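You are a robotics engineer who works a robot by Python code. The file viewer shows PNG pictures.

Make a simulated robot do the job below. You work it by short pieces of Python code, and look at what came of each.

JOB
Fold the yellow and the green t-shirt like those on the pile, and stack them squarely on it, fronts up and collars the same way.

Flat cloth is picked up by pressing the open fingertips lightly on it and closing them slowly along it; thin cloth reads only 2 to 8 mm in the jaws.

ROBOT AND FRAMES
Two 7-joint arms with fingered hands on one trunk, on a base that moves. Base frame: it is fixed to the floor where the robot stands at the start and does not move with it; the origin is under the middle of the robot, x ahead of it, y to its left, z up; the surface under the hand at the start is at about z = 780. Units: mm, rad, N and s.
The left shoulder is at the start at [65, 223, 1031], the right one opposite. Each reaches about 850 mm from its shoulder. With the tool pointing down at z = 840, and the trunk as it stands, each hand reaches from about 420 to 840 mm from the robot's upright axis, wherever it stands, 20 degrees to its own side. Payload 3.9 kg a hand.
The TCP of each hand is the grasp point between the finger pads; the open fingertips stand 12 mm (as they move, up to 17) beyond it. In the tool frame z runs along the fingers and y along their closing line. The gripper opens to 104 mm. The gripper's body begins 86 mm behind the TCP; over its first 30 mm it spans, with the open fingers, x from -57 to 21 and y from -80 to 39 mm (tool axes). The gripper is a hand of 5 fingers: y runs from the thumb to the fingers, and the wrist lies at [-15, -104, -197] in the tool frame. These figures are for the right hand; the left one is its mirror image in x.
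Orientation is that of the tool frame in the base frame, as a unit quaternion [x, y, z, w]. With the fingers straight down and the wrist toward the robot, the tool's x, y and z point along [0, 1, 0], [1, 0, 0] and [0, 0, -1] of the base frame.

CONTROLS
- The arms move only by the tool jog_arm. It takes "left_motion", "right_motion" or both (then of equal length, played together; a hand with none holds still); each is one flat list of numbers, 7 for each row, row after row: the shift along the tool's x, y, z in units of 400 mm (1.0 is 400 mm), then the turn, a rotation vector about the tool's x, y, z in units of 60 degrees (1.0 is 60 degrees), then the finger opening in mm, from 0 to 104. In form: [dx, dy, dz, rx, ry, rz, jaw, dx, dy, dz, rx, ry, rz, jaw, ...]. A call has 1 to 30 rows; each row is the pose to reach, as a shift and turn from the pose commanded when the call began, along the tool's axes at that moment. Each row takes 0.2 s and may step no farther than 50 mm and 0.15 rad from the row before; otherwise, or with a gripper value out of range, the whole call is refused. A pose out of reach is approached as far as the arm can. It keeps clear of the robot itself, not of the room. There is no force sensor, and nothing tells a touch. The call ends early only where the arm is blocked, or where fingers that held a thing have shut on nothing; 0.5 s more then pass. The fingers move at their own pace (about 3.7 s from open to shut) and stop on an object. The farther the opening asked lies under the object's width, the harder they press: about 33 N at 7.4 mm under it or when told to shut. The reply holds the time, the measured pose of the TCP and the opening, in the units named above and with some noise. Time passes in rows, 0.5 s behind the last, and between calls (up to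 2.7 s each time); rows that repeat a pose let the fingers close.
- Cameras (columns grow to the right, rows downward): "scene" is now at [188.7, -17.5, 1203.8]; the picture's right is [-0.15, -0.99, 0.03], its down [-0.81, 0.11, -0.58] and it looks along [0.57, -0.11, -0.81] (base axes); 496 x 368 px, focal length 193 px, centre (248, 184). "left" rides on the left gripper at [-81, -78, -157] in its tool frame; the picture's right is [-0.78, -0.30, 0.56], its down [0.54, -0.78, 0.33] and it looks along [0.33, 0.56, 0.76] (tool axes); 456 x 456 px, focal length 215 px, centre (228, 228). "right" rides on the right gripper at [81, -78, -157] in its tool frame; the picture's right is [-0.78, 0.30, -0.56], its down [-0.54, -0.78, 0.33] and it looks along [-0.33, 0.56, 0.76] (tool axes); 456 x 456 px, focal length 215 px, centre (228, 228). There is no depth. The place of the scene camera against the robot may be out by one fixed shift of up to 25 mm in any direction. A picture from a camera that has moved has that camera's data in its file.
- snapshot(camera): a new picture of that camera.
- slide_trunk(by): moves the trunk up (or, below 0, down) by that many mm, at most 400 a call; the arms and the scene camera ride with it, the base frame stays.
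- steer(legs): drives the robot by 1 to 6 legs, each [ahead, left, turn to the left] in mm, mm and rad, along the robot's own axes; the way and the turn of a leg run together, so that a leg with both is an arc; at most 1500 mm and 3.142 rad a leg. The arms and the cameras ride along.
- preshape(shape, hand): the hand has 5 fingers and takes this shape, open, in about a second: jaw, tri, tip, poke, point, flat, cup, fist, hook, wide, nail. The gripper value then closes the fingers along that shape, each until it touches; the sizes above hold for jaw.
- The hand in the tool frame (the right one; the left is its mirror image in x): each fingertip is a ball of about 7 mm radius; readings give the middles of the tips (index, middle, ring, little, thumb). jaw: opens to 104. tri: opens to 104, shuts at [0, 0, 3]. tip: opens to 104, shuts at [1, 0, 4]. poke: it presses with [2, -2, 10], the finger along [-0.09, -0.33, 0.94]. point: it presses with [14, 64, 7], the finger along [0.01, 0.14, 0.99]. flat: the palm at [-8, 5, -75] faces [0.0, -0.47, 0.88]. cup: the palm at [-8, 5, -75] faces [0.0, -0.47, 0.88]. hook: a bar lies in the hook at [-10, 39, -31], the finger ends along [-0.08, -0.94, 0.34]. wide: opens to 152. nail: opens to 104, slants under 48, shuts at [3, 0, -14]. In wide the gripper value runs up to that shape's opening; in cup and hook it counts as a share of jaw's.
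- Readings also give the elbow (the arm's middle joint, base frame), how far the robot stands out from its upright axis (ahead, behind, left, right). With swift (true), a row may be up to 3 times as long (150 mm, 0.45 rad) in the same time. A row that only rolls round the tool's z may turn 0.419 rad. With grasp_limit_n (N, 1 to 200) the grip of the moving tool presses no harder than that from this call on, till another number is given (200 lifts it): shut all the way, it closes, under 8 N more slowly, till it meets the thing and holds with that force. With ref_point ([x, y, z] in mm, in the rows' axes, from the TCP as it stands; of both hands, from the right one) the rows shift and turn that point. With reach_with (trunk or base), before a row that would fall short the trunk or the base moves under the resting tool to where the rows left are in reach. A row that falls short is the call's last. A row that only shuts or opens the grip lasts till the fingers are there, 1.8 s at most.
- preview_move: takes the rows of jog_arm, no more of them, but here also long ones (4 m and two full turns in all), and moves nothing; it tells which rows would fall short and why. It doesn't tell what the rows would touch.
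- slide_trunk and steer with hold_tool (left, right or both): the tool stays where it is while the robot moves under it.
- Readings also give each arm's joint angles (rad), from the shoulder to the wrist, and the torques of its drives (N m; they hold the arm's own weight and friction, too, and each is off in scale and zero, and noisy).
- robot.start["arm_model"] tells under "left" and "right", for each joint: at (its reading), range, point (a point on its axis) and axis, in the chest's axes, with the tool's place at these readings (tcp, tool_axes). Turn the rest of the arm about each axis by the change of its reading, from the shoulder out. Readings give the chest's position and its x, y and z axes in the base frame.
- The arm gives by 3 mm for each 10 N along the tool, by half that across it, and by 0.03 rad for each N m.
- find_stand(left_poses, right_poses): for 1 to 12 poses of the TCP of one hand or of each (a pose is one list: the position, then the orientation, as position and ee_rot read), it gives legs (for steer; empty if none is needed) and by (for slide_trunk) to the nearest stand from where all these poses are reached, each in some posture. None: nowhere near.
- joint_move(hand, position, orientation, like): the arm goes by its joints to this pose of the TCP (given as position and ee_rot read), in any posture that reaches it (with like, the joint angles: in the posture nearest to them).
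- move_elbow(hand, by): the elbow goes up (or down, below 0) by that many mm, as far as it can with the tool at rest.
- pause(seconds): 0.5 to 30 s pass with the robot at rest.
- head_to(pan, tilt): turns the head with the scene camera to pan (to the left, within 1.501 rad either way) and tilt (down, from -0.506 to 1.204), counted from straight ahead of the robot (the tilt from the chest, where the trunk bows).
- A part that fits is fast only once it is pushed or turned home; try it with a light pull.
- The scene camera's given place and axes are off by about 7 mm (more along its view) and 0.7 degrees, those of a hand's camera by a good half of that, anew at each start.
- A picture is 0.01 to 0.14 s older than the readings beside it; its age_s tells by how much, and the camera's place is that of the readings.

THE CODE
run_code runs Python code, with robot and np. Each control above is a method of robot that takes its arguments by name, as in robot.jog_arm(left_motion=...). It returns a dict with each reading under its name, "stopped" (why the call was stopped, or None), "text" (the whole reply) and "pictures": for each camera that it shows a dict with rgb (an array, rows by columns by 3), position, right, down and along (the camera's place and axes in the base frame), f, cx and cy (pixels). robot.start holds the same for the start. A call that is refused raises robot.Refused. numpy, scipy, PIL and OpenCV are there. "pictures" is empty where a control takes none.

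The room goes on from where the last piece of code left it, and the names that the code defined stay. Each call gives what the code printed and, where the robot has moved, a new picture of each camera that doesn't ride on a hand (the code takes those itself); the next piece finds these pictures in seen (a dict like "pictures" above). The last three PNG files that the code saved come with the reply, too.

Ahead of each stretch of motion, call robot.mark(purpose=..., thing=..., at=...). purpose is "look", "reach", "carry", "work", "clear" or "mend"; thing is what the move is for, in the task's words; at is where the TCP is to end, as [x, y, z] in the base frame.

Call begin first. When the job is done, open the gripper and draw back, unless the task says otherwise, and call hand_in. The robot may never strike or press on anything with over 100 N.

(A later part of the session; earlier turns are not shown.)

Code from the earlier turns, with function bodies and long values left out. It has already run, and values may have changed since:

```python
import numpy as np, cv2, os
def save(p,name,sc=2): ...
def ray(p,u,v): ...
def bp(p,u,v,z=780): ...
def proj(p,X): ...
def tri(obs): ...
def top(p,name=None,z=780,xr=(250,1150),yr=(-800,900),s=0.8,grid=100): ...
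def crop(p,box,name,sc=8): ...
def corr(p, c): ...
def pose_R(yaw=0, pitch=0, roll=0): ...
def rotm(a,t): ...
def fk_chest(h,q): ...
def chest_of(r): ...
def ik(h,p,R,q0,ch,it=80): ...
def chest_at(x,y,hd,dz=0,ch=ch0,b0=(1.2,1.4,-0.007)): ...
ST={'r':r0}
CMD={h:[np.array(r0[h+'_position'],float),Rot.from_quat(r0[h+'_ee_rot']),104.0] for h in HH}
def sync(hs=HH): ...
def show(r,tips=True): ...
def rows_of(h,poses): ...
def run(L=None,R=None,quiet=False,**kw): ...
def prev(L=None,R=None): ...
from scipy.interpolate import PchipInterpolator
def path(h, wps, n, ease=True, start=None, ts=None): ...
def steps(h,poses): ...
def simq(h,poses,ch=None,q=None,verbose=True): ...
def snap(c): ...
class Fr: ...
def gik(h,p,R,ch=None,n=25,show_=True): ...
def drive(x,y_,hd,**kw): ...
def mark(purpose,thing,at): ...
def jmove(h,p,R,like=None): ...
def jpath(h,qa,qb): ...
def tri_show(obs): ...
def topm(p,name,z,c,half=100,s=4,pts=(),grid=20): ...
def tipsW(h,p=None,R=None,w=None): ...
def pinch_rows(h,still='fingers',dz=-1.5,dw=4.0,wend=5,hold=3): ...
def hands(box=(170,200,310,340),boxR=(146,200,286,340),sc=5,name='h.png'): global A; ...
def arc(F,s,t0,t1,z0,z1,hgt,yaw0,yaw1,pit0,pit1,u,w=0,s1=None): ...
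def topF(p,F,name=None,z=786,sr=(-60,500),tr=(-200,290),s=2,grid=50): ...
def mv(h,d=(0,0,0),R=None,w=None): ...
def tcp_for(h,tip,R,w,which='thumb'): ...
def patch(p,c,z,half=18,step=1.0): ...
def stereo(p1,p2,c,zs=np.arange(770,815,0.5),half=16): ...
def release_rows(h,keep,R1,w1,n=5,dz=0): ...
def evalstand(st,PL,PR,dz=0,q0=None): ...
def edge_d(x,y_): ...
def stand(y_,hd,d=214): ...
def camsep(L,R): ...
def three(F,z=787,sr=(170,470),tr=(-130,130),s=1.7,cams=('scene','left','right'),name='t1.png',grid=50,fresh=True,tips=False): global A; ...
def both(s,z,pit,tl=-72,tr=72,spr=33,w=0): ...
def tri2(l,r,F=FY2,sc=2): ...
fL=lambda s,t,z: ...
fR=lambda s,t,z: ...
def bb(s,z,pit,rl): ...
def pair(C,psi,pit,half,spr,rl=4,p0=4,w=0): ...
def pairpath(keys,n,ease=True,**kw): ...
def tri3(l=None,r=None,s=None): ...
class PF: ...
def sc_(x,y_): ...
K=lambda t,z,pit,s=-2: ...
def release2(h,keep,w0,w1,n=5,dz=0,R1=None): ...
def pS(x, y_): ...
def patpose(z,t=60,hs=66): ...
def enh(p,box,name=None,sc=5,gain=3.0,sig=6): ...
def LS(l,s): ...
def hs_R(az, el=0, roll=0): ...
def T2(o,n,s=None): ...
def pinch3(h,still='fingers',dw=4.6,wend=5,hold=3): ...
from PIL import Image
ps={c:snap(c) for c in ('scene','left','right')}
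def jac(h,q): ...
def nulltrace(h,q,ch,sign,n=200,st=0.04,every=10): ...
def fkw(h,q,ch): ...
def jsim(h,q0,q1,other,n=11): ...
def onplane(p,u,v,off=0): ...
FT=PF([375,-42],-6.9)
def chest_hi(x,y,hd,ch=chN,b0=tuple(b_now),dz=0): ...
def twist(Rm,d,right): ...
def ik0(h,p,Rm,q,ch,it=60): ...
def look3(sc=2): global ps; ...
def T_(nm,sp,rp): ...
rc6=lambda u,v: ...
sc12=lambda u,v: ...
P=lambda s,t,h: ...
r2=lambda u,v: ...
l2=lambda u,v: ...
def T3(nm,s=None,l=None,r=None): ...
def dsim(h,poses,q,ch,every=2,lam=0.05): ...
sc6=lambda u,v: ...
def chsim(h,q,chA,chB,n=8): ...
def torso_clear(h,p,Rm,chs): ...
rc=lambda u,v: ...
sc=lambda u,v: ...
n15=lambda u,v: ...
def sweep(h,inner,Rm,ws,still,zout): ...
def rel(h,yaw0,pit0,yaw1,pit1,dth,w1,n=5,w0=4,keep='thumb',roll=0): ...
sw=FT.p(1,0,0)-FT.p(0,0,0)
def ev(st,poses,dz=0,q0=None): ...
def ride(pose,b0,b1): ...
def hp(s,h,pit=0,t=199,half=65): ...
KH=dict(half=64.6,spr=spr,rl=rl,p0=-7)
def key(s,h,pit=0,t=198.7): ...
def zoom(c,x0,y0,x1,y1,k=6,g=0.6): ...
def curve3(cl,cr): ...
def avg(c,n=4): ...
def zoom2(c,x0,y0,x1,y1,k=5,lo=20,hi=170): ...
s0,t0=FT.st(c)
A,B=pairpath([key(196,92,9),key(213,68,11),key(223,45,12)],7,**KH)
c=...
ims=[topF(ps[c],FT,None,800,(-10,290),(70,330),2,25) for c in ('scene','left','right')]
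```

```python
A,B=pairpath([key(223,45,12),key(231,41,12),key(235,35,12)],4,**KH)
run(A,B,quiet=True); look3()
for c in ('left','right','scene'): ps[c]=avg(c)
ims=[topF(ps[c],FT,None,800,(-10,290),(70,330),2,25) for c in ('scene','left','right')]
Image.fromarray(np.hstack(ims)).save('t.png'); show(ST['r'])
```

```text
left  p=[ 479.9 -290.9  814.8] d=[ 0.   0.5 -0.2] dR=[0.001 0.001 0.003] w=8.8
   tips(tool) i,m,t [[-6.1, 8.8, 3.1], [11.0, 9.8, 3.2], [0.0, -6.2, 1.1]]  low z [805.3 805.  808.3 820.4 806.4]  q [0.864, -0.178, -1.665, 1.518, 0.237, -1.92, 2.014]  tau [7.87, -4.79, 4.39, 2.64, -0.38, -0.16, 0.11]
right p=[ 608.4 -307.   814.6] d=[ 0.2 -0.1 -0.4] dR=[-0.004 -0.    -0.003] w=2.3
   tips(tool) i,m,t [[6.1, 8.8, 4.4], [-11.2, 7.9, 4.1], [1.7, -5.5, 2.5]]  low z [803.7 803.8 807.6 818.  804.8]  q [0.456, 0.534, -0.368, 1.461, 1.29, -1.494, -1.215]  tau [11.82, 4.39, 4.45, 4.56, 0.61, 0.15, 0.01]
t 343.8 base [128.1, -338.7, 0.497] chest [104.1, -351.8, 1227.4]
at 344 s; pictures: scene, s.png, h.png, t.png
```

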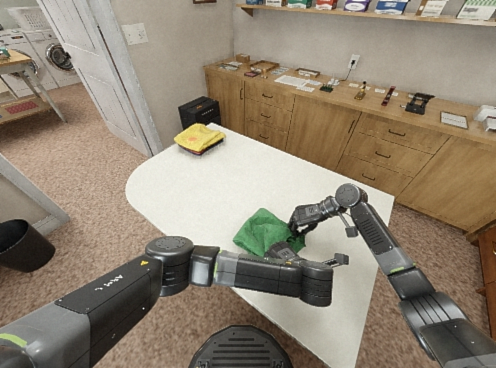

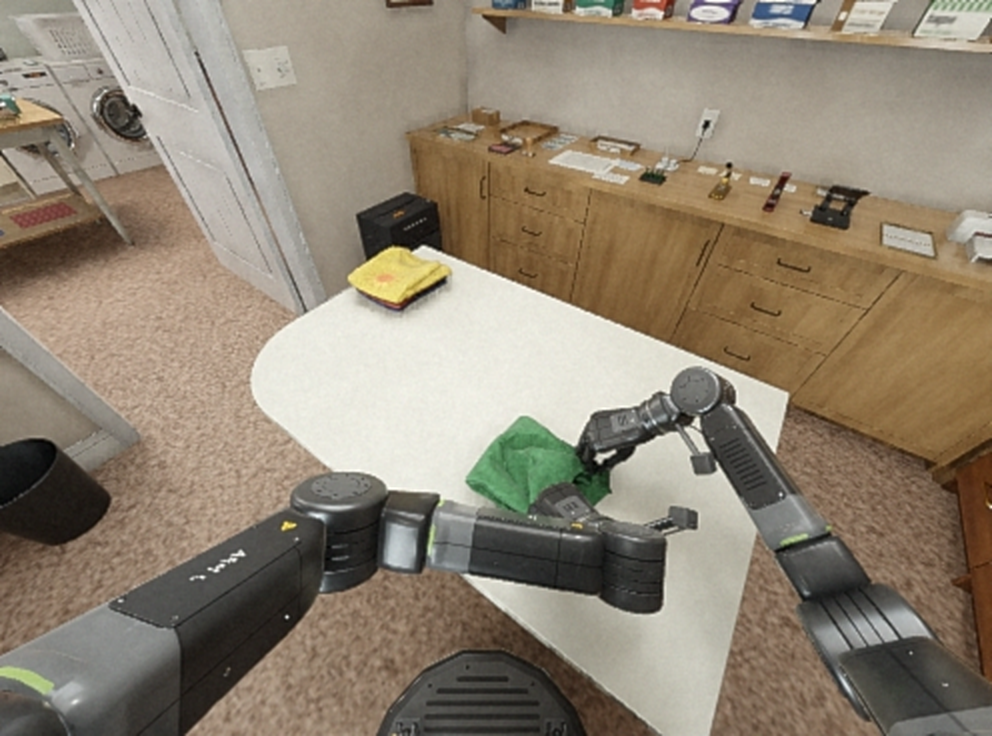

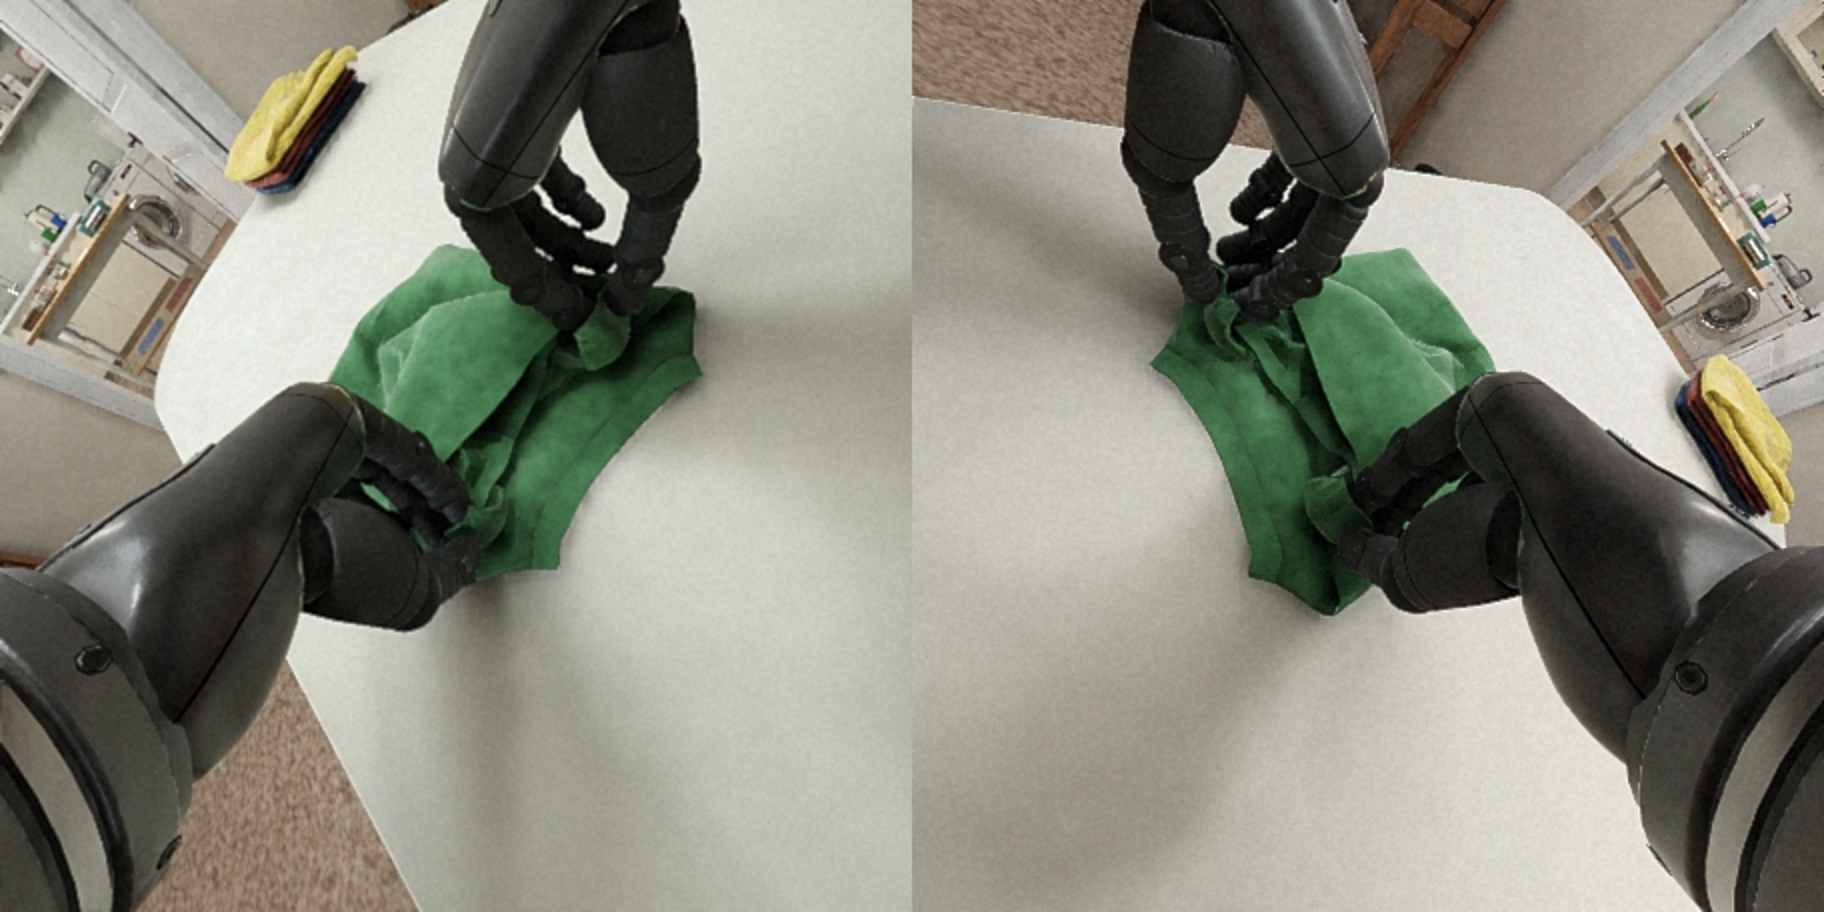

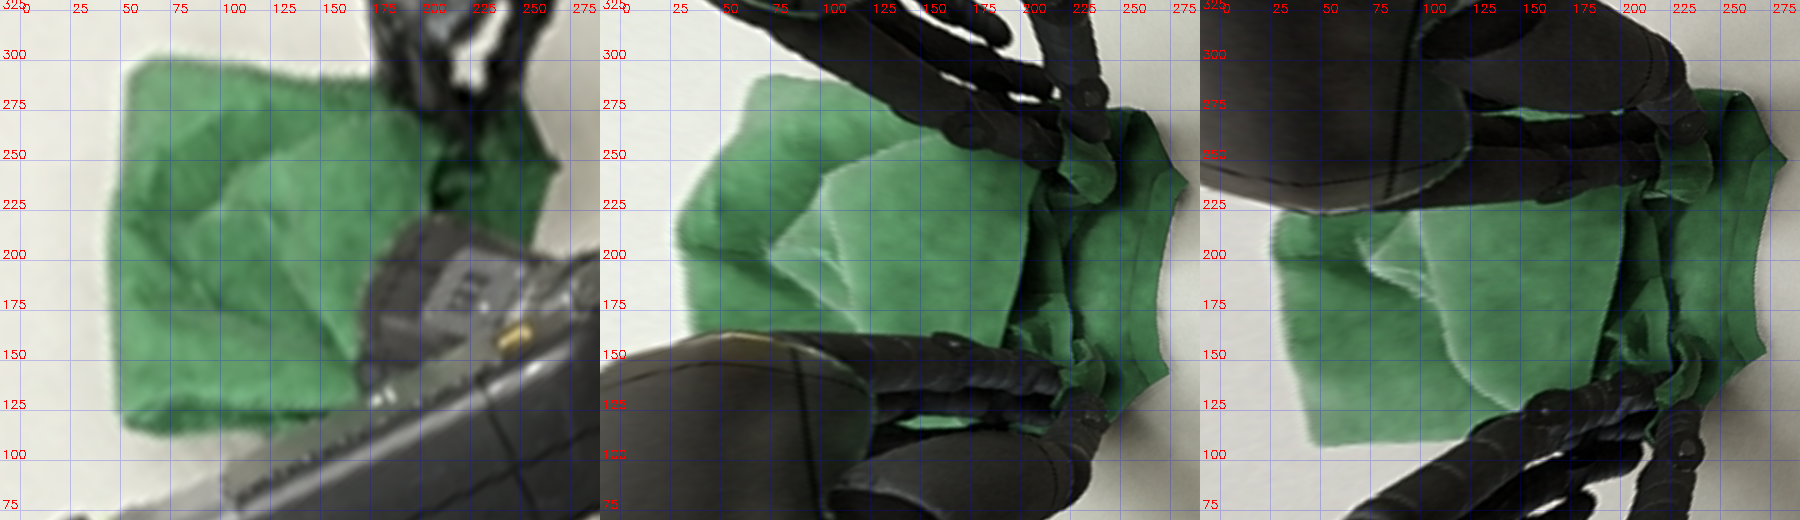

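```python
A=release2('left','fingers',8,32,5,dz=1); B=release2('right','fingers',3,32,5,dz=1)
KC=dict(half=62,spr=30,rl=7,p0=-8)
eL,eR=pair(P(75,202,95),83.1,0,w=42,**KC)
print(camsep(eL,eR))
A+=path('left',[(A[-1][0]+np.array(sw)*2+[0,0,42],A[-1][1],36),(P(170,137,98),eL[1],40),eL],18,start=A[-1],ts=[0.28,0.6,1])
B+=path('right',[(B[-1][0]+np.array(sw)*2+[0,0,42],B[-1][1],36),(P(170,267,98),eR[1],40),eR],18,start=B[-1],ts=[0.28,0.6,1])
print(steps('left',A),steps('right',B),[int(camsep(a,b)) for a,b in zip(A,B)])
pv=prev(A,B)
if 'every row is in reach' in pv['text']:
    mark('clear','green t-shirt hem',A[9][0]); run(A,B); look3()
    for c in ('left','right','scene'): ps[c]=avg(c)
    ims=[topF(ps[c],FT,None,795,(-10,290),(70,330),2,25) for c in ('scene','left','right')]
    Image.fromarray(np.hstack(ims)).save('t.png')
```

```text
72.0
(np.float64(22.357117792311037), 0.07079010610947685) (np.float64(22.83945911298724), 0.0707901061094769) [89, 92, 94, 97, 100, 100, 100, 100, 100, 100, 100, 97, 91, 84, 79, 77, 76, 74, 73, 73, 72, 72, 72]
every row is in reach
left fingertips at the last pose, as now bent (base frame): [[515.0, -130.0, 872.0], [502.0, -120.0, 870.0], [487.0, -113.0, 871.0], [475.0, -100.0, 881.0], [501.0, -139.0, 875.0]]
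right fingertips at the last pose, as now bent (base frame): [[619.0, -143.0, 871.0], [635.0, -138.0, 869.0], [652.0, -136.0, 871.0], [665.0, -126.0, 881.0], [629.0, -154.0, 874.0]]
left  p=[ 504.9 -134.1  875.5] d=[-0.1 -0.8  0.5] dR=[-0.004 -0.001  0.   ] w=41.9
   tips(tool) i,m,t [[-6.0, 28.7, 4.5], [11.2, 28.2, 3.8], [-0.2, -28.9, 3.2]]  low z [860.8 859.4 861.2 870.5 869.5]  q [1.049, 0.297, -1.435, 1.806, 0.548, -1.698, 1.874]  tau [10.26, -0.36, 6.21, 1.67, -0.36, -0.14, -0.08]
right p=[ 628.1 -148.7  874.9] d=[ 0.  -0.5 -0.1] dR=[ 0.005 -0.003 -0.001] w=41.5
   tips(tool) i,m,t [[5.9, 28.0, 4.1], [-11.5, 28.3, 3.4], [0.4, -28.8, 3.2]]  low z [860.8 859.4 861.4 870.7 868.7]  q [0.929, 0.169, -0.62, 1.019, 1.08, -1.576, -0.96]  tau [17.16, -0.36, 4.48, 5.13, 0.6, 0.12, -0.03]
t 349.5 base [128.1, -338.7, 0.497] chest [104.4, -349.3, 1226.8]
at 350 s; pictures: scene, s.png, h.png, t.png
```

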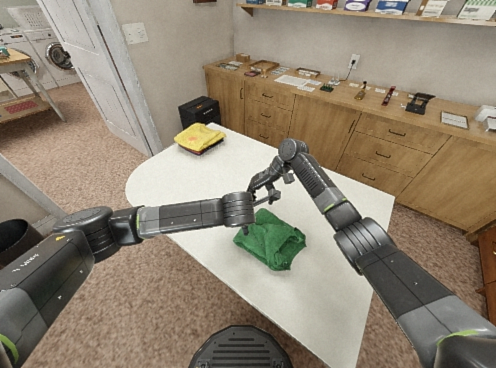

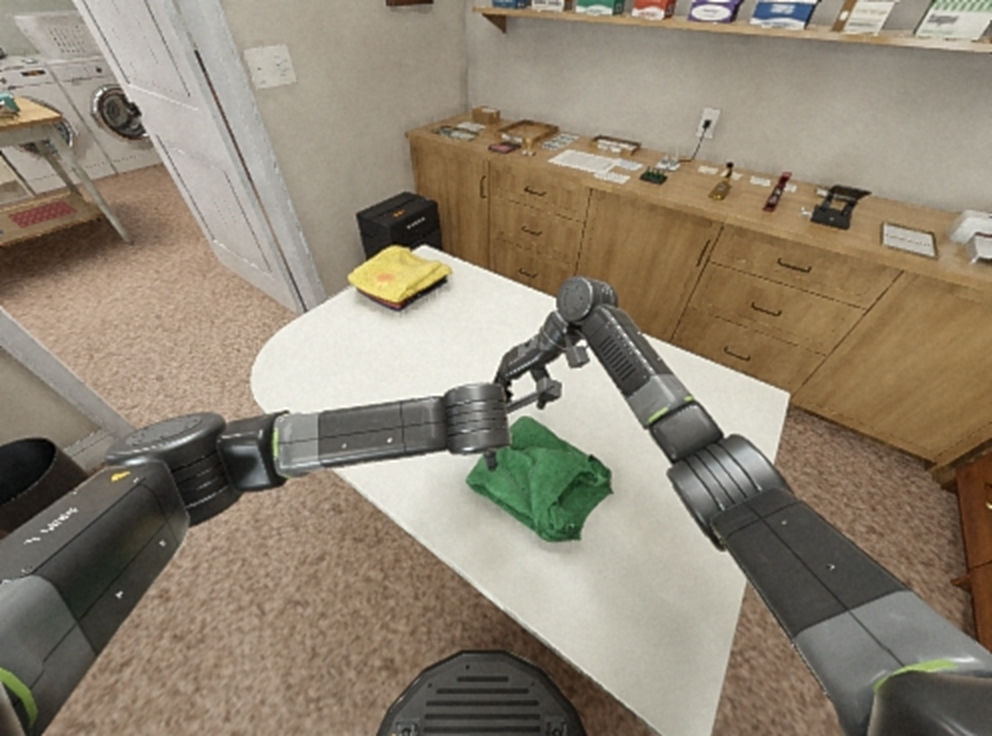

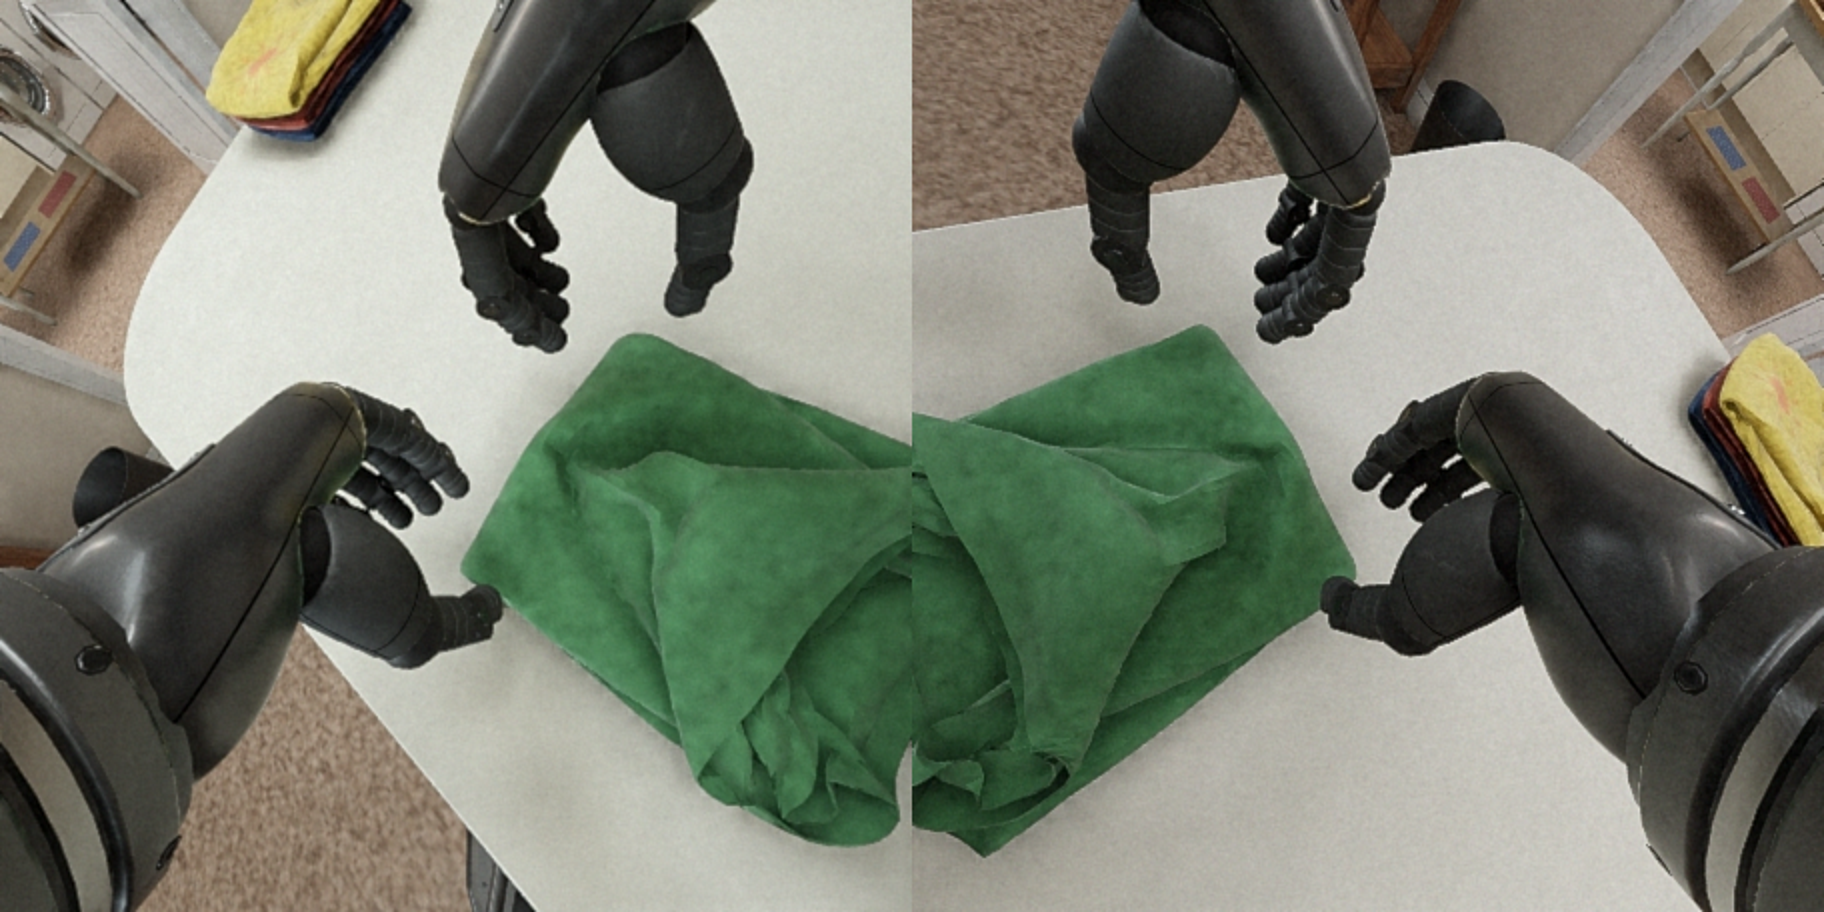

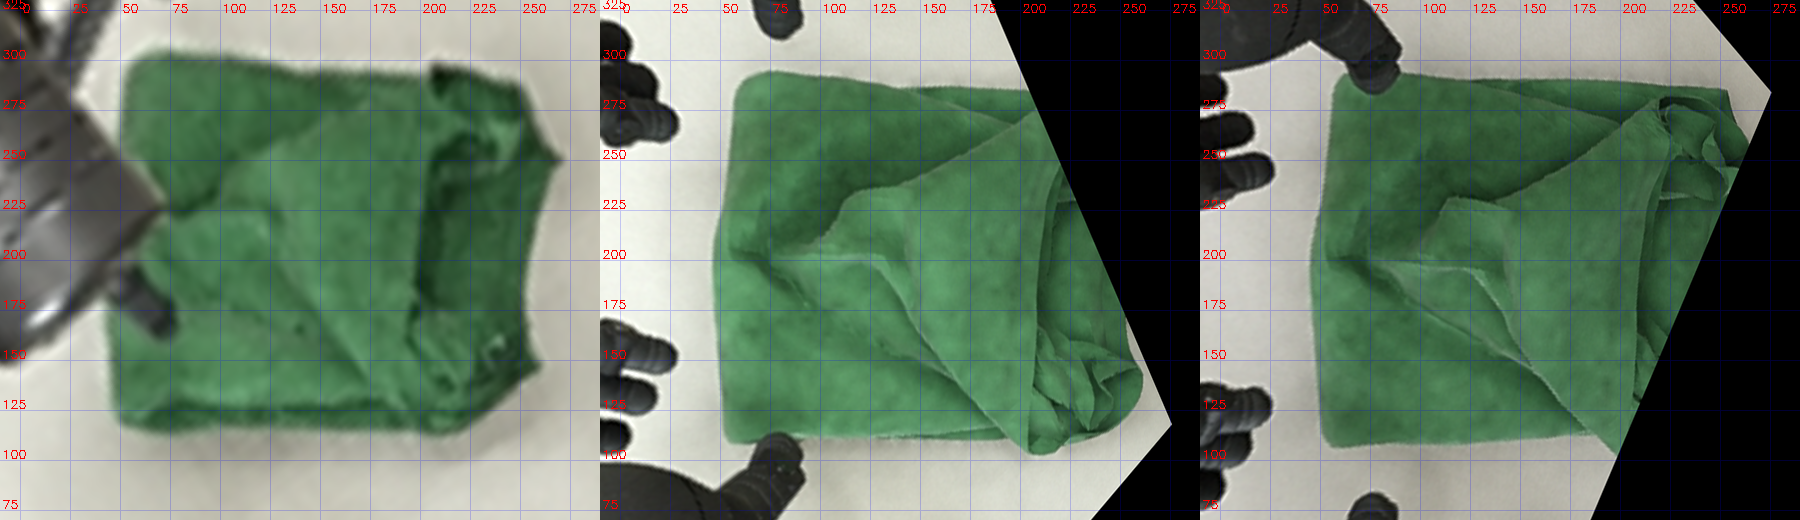

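```python
T3('ridge corner',l=l2(655,452),r=r2(1226,545))
T3('ridge 2',l=l2(662,520),r=r2(1165,498))
T3('dimple',l=l2(566,466),r=r2(1268,458))
T3('near corner',l=l2(465,572),r=r2(1205,325))
T3('far corner',l=l2(632,335),r=r2(1354,570))
def z3(c,x0,y0,x1,y1,k=5,g=0.6):
    a=ps[c]['rgb'][y0:y1,x0:x1].astype(float)/255
    return Image.fromarray((np.clip(a*1.3,0,1)**g*255).astype(np.uint8)).resize(((x1-x0)*k,(y1-y0)*k),Image.BICUBIC)
z3('scene',222,195,322,285,10).save('z.png')
Image.fromarray(np.hstack([z3('left',300,250,456,440,5),z3('right',0,250,156,440,5)])).save('z2.png')
```

```text
ridge corner s,t [113. 232.] h 12 [[1.2, 0.6], [1.1, -0.8]]
ridge 2 s,t [133. 196.] h 39 [[-2.3, -1.6], [-2.6, 1.1]]
dimple s,t [ 70. 200.] h 13 [[-2.1, -1.6], [-2.3, 1.1]]
near corner s,t [ 59. 113.] h 25 [[-0.7, -0.6], [-0.8, 0.4]]
far corner s,t [ 66. 285.] h 27 [[-1.0, -0.6], [-1.0, 0.6]]
at 350 s; pictures: z.png, z2.png
```

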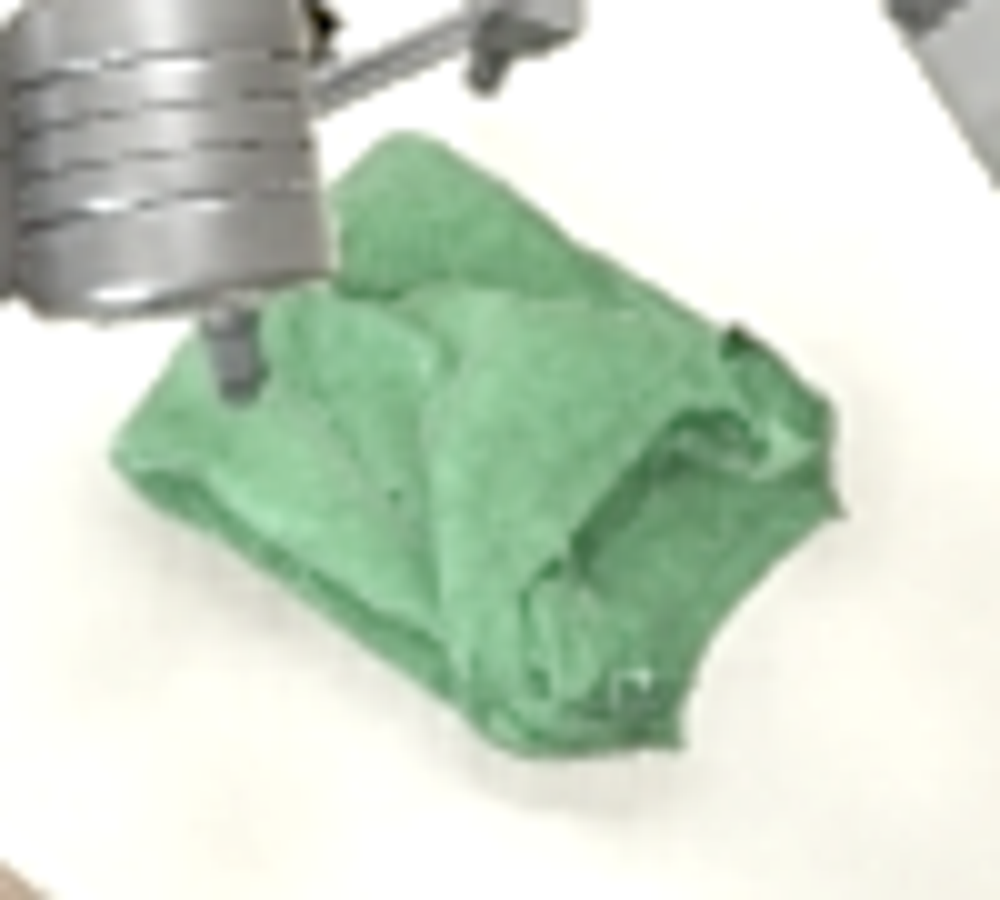

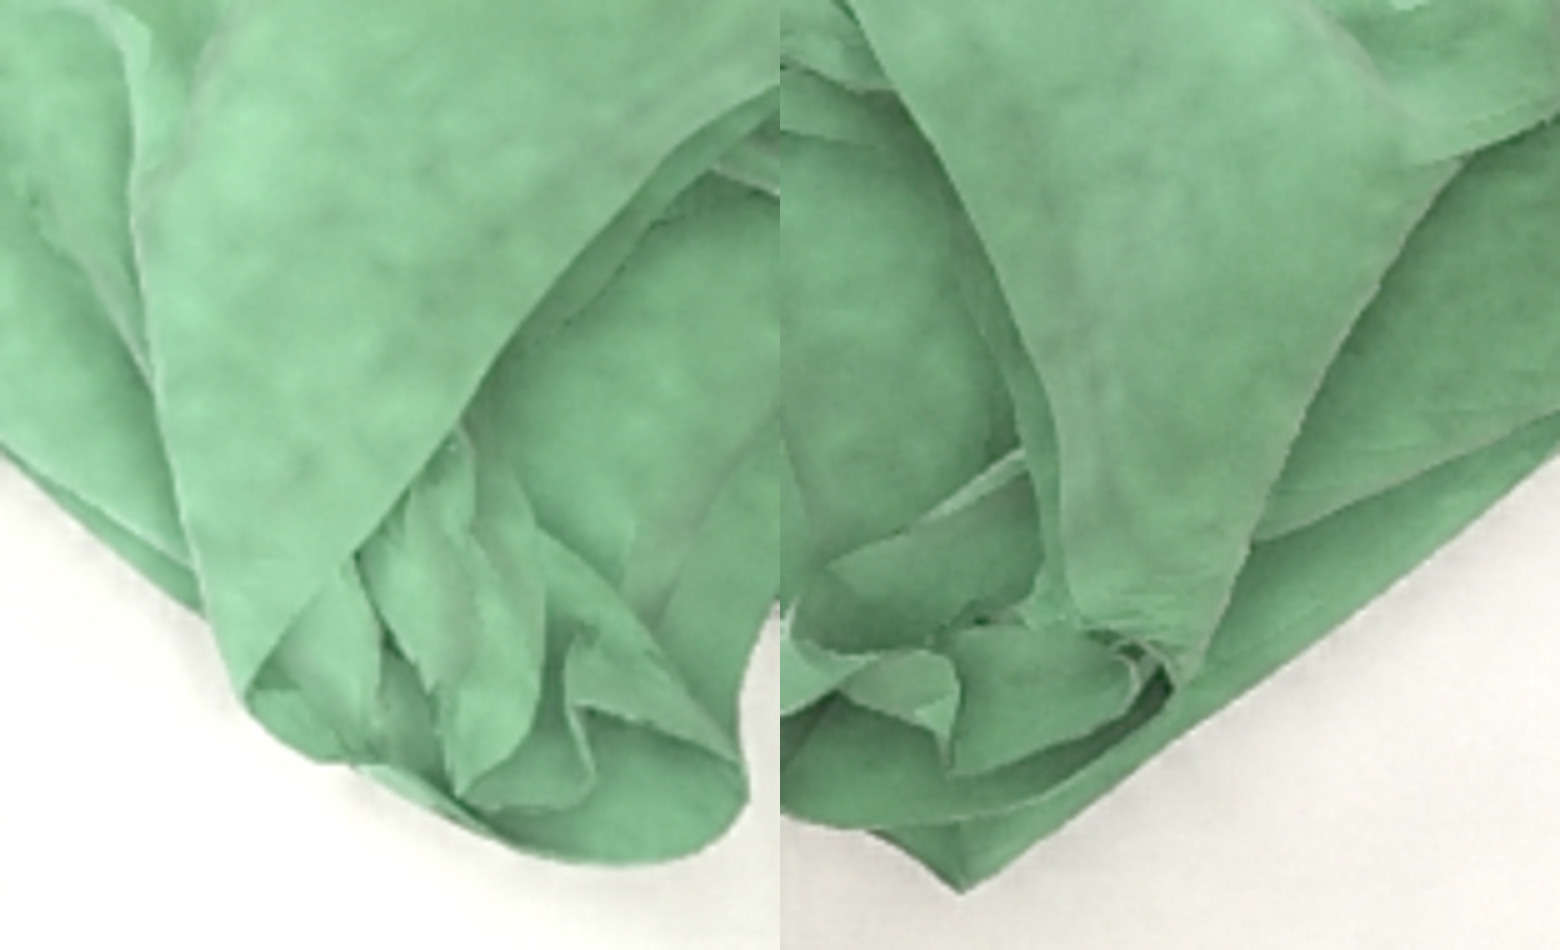

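```python
RL=pose_R(83.1-29,-8,-6.5); RR=pose_R(83.1+29,-8,6.5)
gL=(P(61,138,16.5),RL,42); gR=(P(68.5,264,16.5),RR,42)
print(camsep(gL,gR))
for h,g in (('left',gL),('right',gR)): print(h,[np.round(FT.st(x)).tolist()+[float(round(x[2],1))] for x in tipsW(h,*g)])
A=path('left',[(gL[0]+[0,0,32]-np.array(sw)*2,RL,42),gL],11); B=path('right',[(gR[0]+[0,0,32]-np.array(sw)*2,RR,42),gR],11)
print(steps('left',A)); pv=prev(A,B)
if 'every row is in reach' in pv['text']:
    mark('reach','green t-shirt, cross fold',gL[0]); run(A,B); look3()
```

```text
69.0
left [[40.0, 157.0, 789.3], [32.0, 142.0, 787.4], [87.0, 124.0, 797.6]]
right [[48.0, 245.0, 789.3], [40.0, 260.0, 787.4], [94.0, 278.0, 797.6]]
(np.float64(8.978434676020754), 0.0038805996874817015)
every row is in reach
left fingertips at the last pose, as now bent (base frame): [[526.0, -101.0, 790.0], [512.0, -91.0, 788.0], [498.0, -81.0, 790.0], [488.0, -69.0, 800.0], [488.0, -143.0, 798.0]]
right fingertips at the last pose, as now bent (base frame): [[613.0, -119.0, 789.0], [628.0, -113.0, 787.0], [644.0, -106.0, 790.0], [658.0, -97.0, 799.0], [640.0, -169.0, 798.0]]
left  p=[ 504.5 -119.8  797.2] d=[-0.2 -0.7  0.7] dR=[-0.002 -0.003  0.001] w=42.0
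   tips(tool) i,m,t [[-6.0, 28.7, 4.5], [11.2, 28.2, 3.8], [-0.2, -28.9, 3.2]]  low z [782.5 781.3 783.2 792.7 791.1]  q [0.96, 0.304, -1.524, 1.656, 0.449, -1.52, 1.894]  tau [10.17, -0.33, 6.06, 3.62, -0.21, -0.03, -0.18]
right p=[ 628.8 -141.7  797.2] d=[-0.1  0.   0.7] dR=[-0.003 -0.003  0.004] w=41.9
   tips(tool) i,m,t [[5.9, 28.0, 4.1], [-11.5, 28.3, 3.4], [0.4, -28.8, 3.2]]  low z [782.8 781.5 783.6 793.  791.2]  q [0.894, 0.103, -0.644, 0.789, 1.04, -1.401, -1.112]  tau [16.38, -1.09, 3.44, 4.06, 0.41, -0.03, -0.06]
t 352.1 base [128.1, -338.6, 0.497] chest [103.9, -349.3, 1227.7]
at 352 s; pictures: scene, s.png, h.png
```

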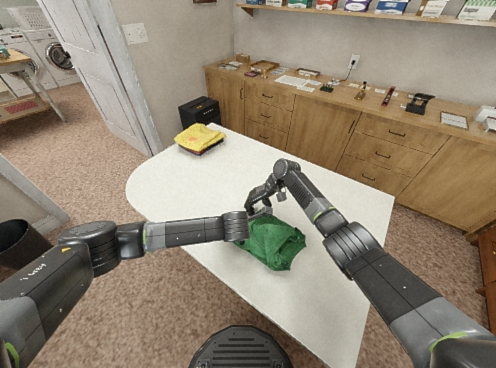

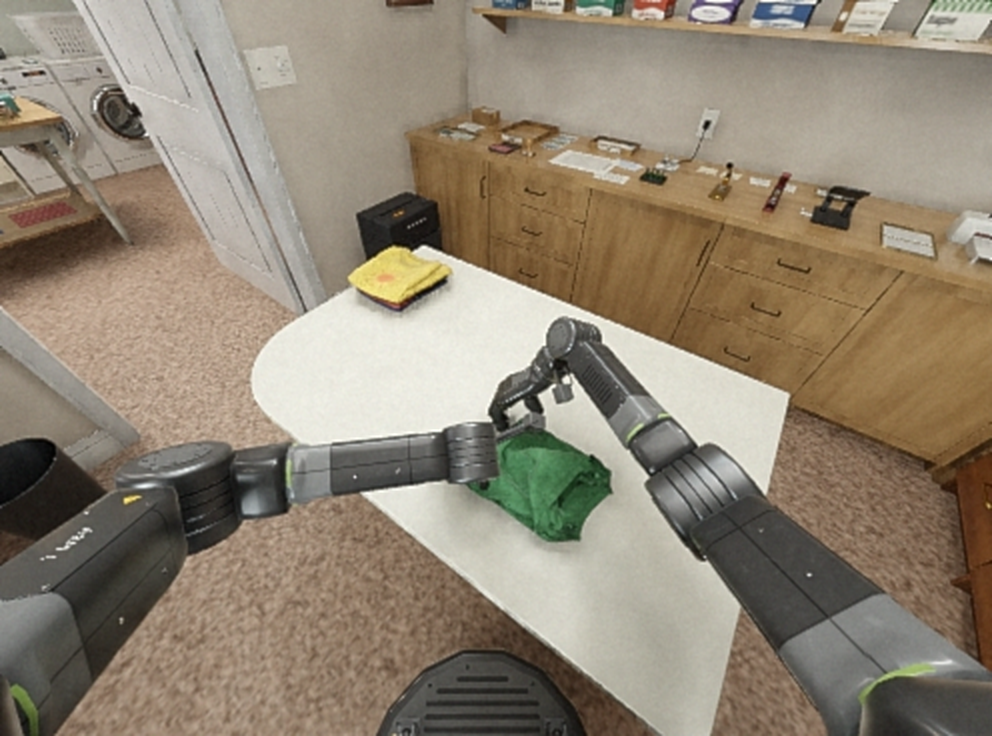

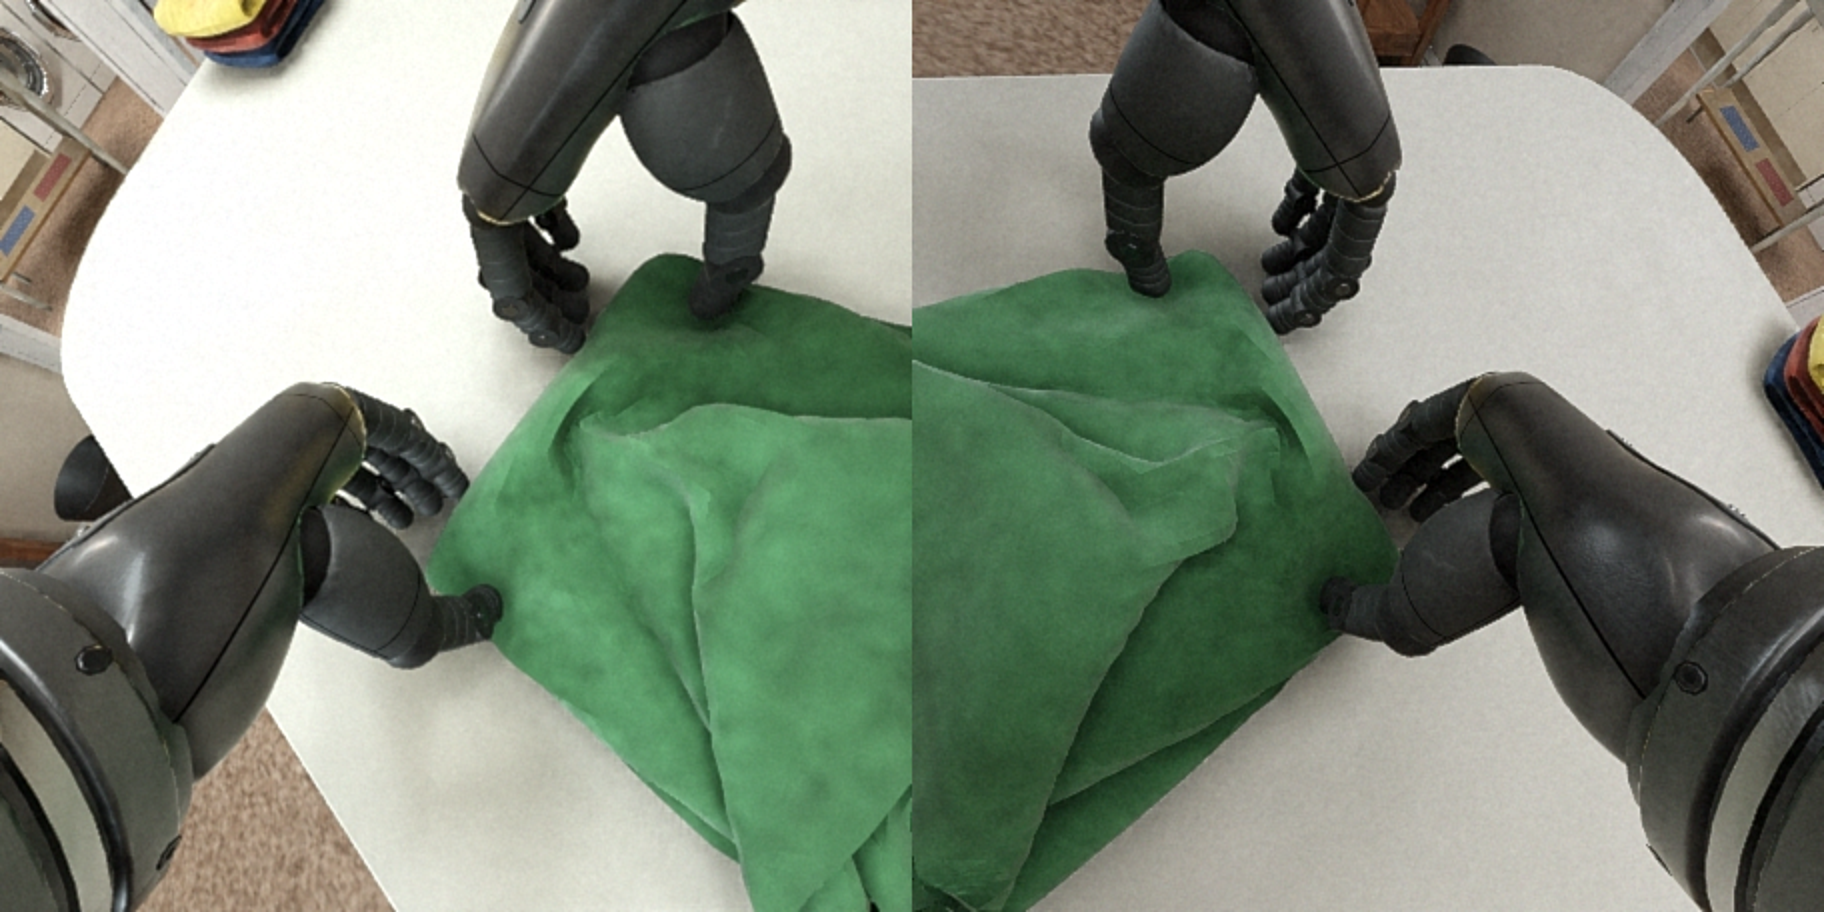

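```python
A=pinch_rows('left','thumb',dz=-1.2,dw=4.2,wend=10,hold=2); B=pinch_rows('right','thumb',dz=-1.2,dw=4.2,wend=10,hold=2)
run(A,B,grasp_limit_n=14); look3()
print(FT.st(CMD['left'][0]),FT.st(CMD['right'][0]))
```

```text
left  p=[ 495.7 -131.6  796.5] d=[0.4 0.5 1.2] dR=[-0.002 -0.003  0.001] w=9.8
   tips(tool) i,m,t [[-6.2, 12.6, 3.7], [10.5, 11.2, 3.9], [-2.5, -6.7, 1.4]]  low z [784.8 782.9 785.6 795.5 789.3]  q [0.942, 0.293, -1.529, 1.686, 0.429, -1.552, 1.92]  tau [8.97, -0.11, 4.41, 2.64, 0.23, -0.34, -0.16]
right p=[ 634.6 -156.5  796. ] d=[-0.3  0.   0.7] dR=[-0.002 -0.001 -0.004] w=11.4
   tips(tool) i,m,t [[6.5, 13.5, 3.6], [-11.2, 12.6, 3.7], [2.2, -5.8, -0.8]]  low z [784.3 782.3 785.4 794.8 790.9]  q [0.876, 0.136, -0.632, 0.822, 1.047, -1.414, -1.114]  tau [16.31, 1.67, 3.36, 4.41, -0.18, 0.23, -0.13]
t 355.4 base [128.1, -338.7, 0.497] chest [103.8, -349.3, 1227.7]
[ 75.  130.2] [ 82.5 271.8]
at 355 s; pictures: scene, s.png, h.png
```

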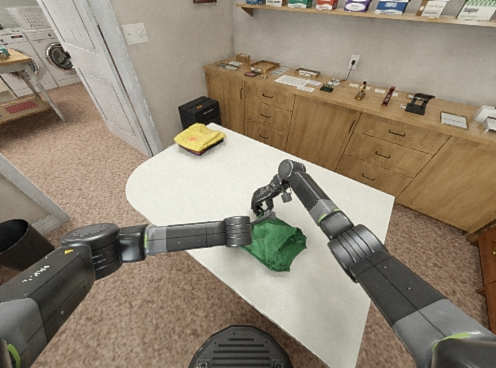

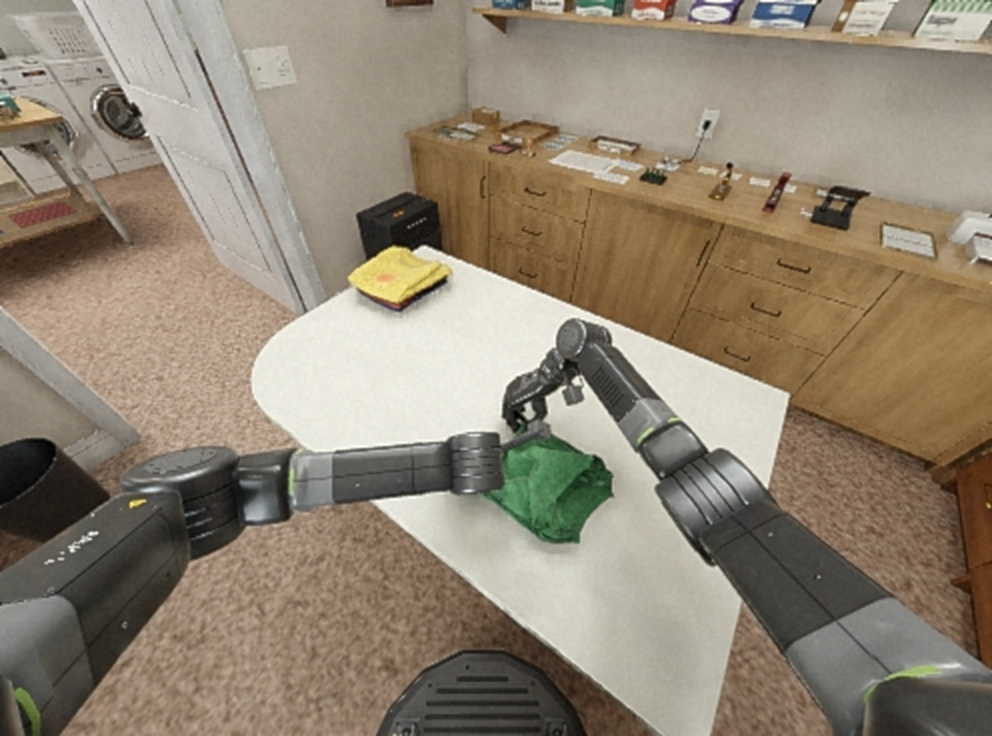

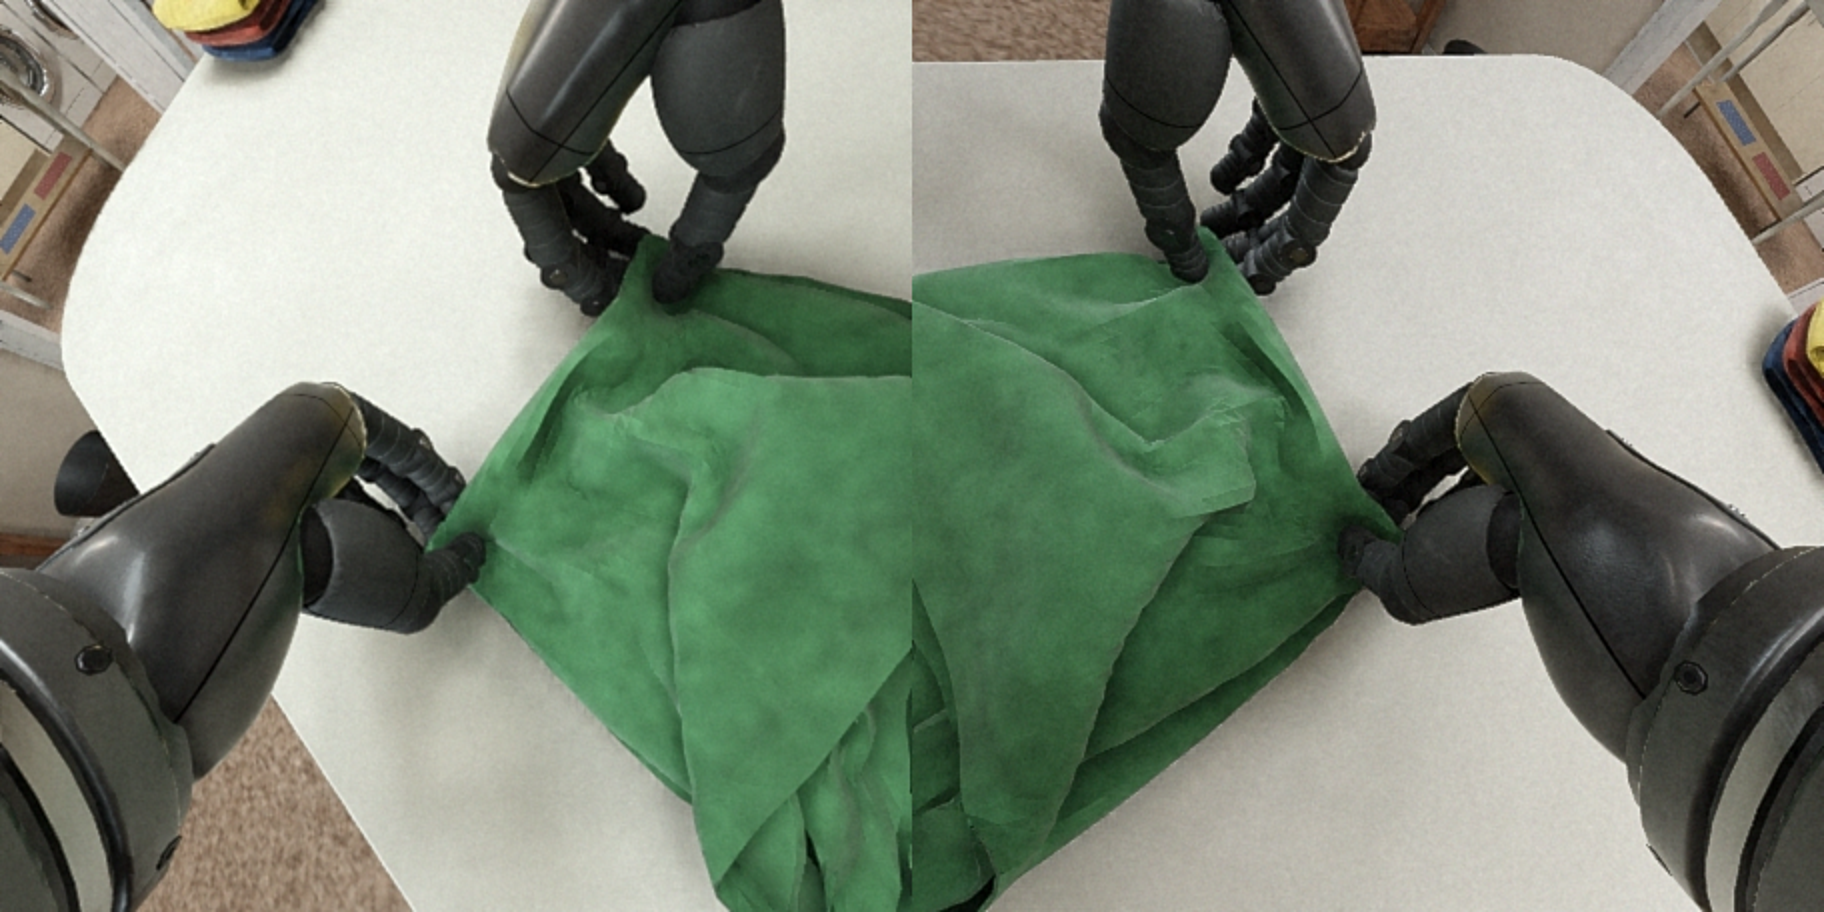

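```python
r=ST['r']; b=r['robot x, y, heading']; hd=np.degrees(b[2])
KW=dict(half=70.7,spr=28)
Cf=np.array([b[0]+630*np.cos(b[2]),b[1]+630*np.sin(b[2]),1062]); print(Cf,FT.st(Cf))
def lerp_pair(keys,n):
    K=np.array(keys,float) # x,y,z,psi,pit,half,spr,rl,p0,ds
    d=np.maximum(np.linalg.norm(np.diff(K[:,:3],axis=0),axis=1),5*np.abs(np.diff(K[:,3:5],axis=0)).max(1))+1e-3
    t=np.r_[0,np.cumsum(d)]/d.sum(); u=np.arange(1,n+1)/n; u=0.4*u+0.6*(3*u**2-2*u**3)
    V=PchipInterpolator(t,K)(u); A=[];B=[]
    for v in V:
        a,b_=pair(v[:3],v[3],v[4],half=v[5],spr=v[6],rl=v[7],p0=v[8])
        off=np.array(v[9:12])/2
        A.append((a[0]-off,a[1],0)); B.append((b_[0]+off,b_[1],0))
    return A,B
o0=list(np.array(sw)*7.5)
keys=[list(P(78.75,201,15.3))+[83.1,0,70.8,29,6.5,-8]+o0,
      list(P(92,203,85))+[83.1,3,70.8,29,6,-4]+list(np.array(sw)*5+[0,0,-3]),
      list(P(112,225,180))+[76,12,70.7,28,5,1]+list(np.array(sw)*2+[0,0,-4]),
      list(P(95,270,258))+[56,23,70.7,28,4,4]+[0,0,-4],
      list(Cf)+[hd,30,70.7,28,4,4]+[0,0,-4]]
A,B=lerp_pair(keys,26)
print(steps('left',A),steps('right',B),[int(camsep(a,b_)) for a,b_ in zip(A,B)])
ch=chest_of(r); dsim('left',A,r['left_joint angles'],ch,3); dsim('right',B,r['right_joint angles'],ch,3)
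pv=prev(A,B)
```

```text
[ 681.881  -38.322 1062.   ] [-40.5 304.2]
(np.float64(23.655788778127835), 0.09822196216627838) (np.float64(21.142298188765086), 0.09752600050338961) [86, 87, 89, 90, 92, 94, 96, 97, 98, 98, 99, 100, 101, 101, 102, 102, 102, 102, 102, 102, 102, 102, 102, 102, 102, 102]
left 2 [ 0.98  0.27 -1.53  1.74  0.43 -1.64  1.93] 0.0 [ 230.   52. 1046.]
left 5 [ 1.04  0.22 -1.52  1.81  0.43 -1.8   1.94] 0.0 [ 248.   45. 1061.]
left 8 [ 1.13  0.14 -1.53  1.84  0.43 -1.95  1.91] 0.0 [ 277.   29. 1086.]
left 11 [ 1.26  0.09 -1.55  1.86  0.42 -2.01  1.81] 0.0 [ 299.   23. 1125.]
left 14 [ 1.41  0.16 -1.59  1.89  0.38 -1.84  1.6 ] 0.0 [ 298.   48. 1173.]
left 17 [ 1.48  0.3  -1.61  1.9   0.34 -1.54  1.44] 0.0 [ 272.   84. 1194.]
left 20 [ 1.51  0.47 -1.63  1.85  0.33 -1.18  1.29] 0.0 [ 232.  123. 1204.]
left 23 [ 1.53  0.59 -1.64  1.74  0.38 -0.84  1.14] 0.0 [ 201.  145. 1211.]
right 2 [ 0.86  0.18 -0.6   0.92  1.08 -1.46 -1.09] 0.0 [ 490. -446. 1027.]
right 5 [ 0.84  0.24 -0.54  1.09  1.14 -1.52 -1.04] 0.0 [ 494. -468. 1024.]
right 8 [ 0.79  0.33 -0.44  1.28  1.22 -1.54 -0.97] 0.0 [ 495. -500. 1019.]
right 11 [ 0.75  0.39 -0.31  1.44  1.28 -1.49 -0.88] 0.0 [ 493. -526. 1015.]
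right 14 [ 0.69  0.42 -0.2   1.62  1.21 -1.35 -0.72] 0.0 [ 485. -544. 1006.]
right 17 [ 0.65  0.4  -0.18  1.73  1.02 -1.23 -0.54] 0.0 [ 475. -542.  996.]
right 20 [ 0.66  0.3  -0.24  1.75  0.73 -1.16 -0.35] 0.0 [ 469. -509.  990.]
right 23 [ 0.7   0.18 -0.3   1.71  0.46 -1.12 -0.2 ] 0.0 [ 462. -467.  991.]
every row is in reach
left fingertips at the last pose, as now bent (base frame): [[661.0, 17.0, 1067.0], [659.0, 34.0, 1069.0], [653.0, 50.0, 1073.0], [648.0, 63.0, 1087.0], [643.0, 22.0, 1060.0]]
right fingertips at the last pose, as now bent (base frame): [[718.0, -86.0, 1062.0], [731.0, -97.0, 1066.0], [741.0, -111.0, 1069.0], [748.0, -122.0, 1082.0], [711.0, -104.0, 1057.0]]
at 355 s; pictures: scene
```

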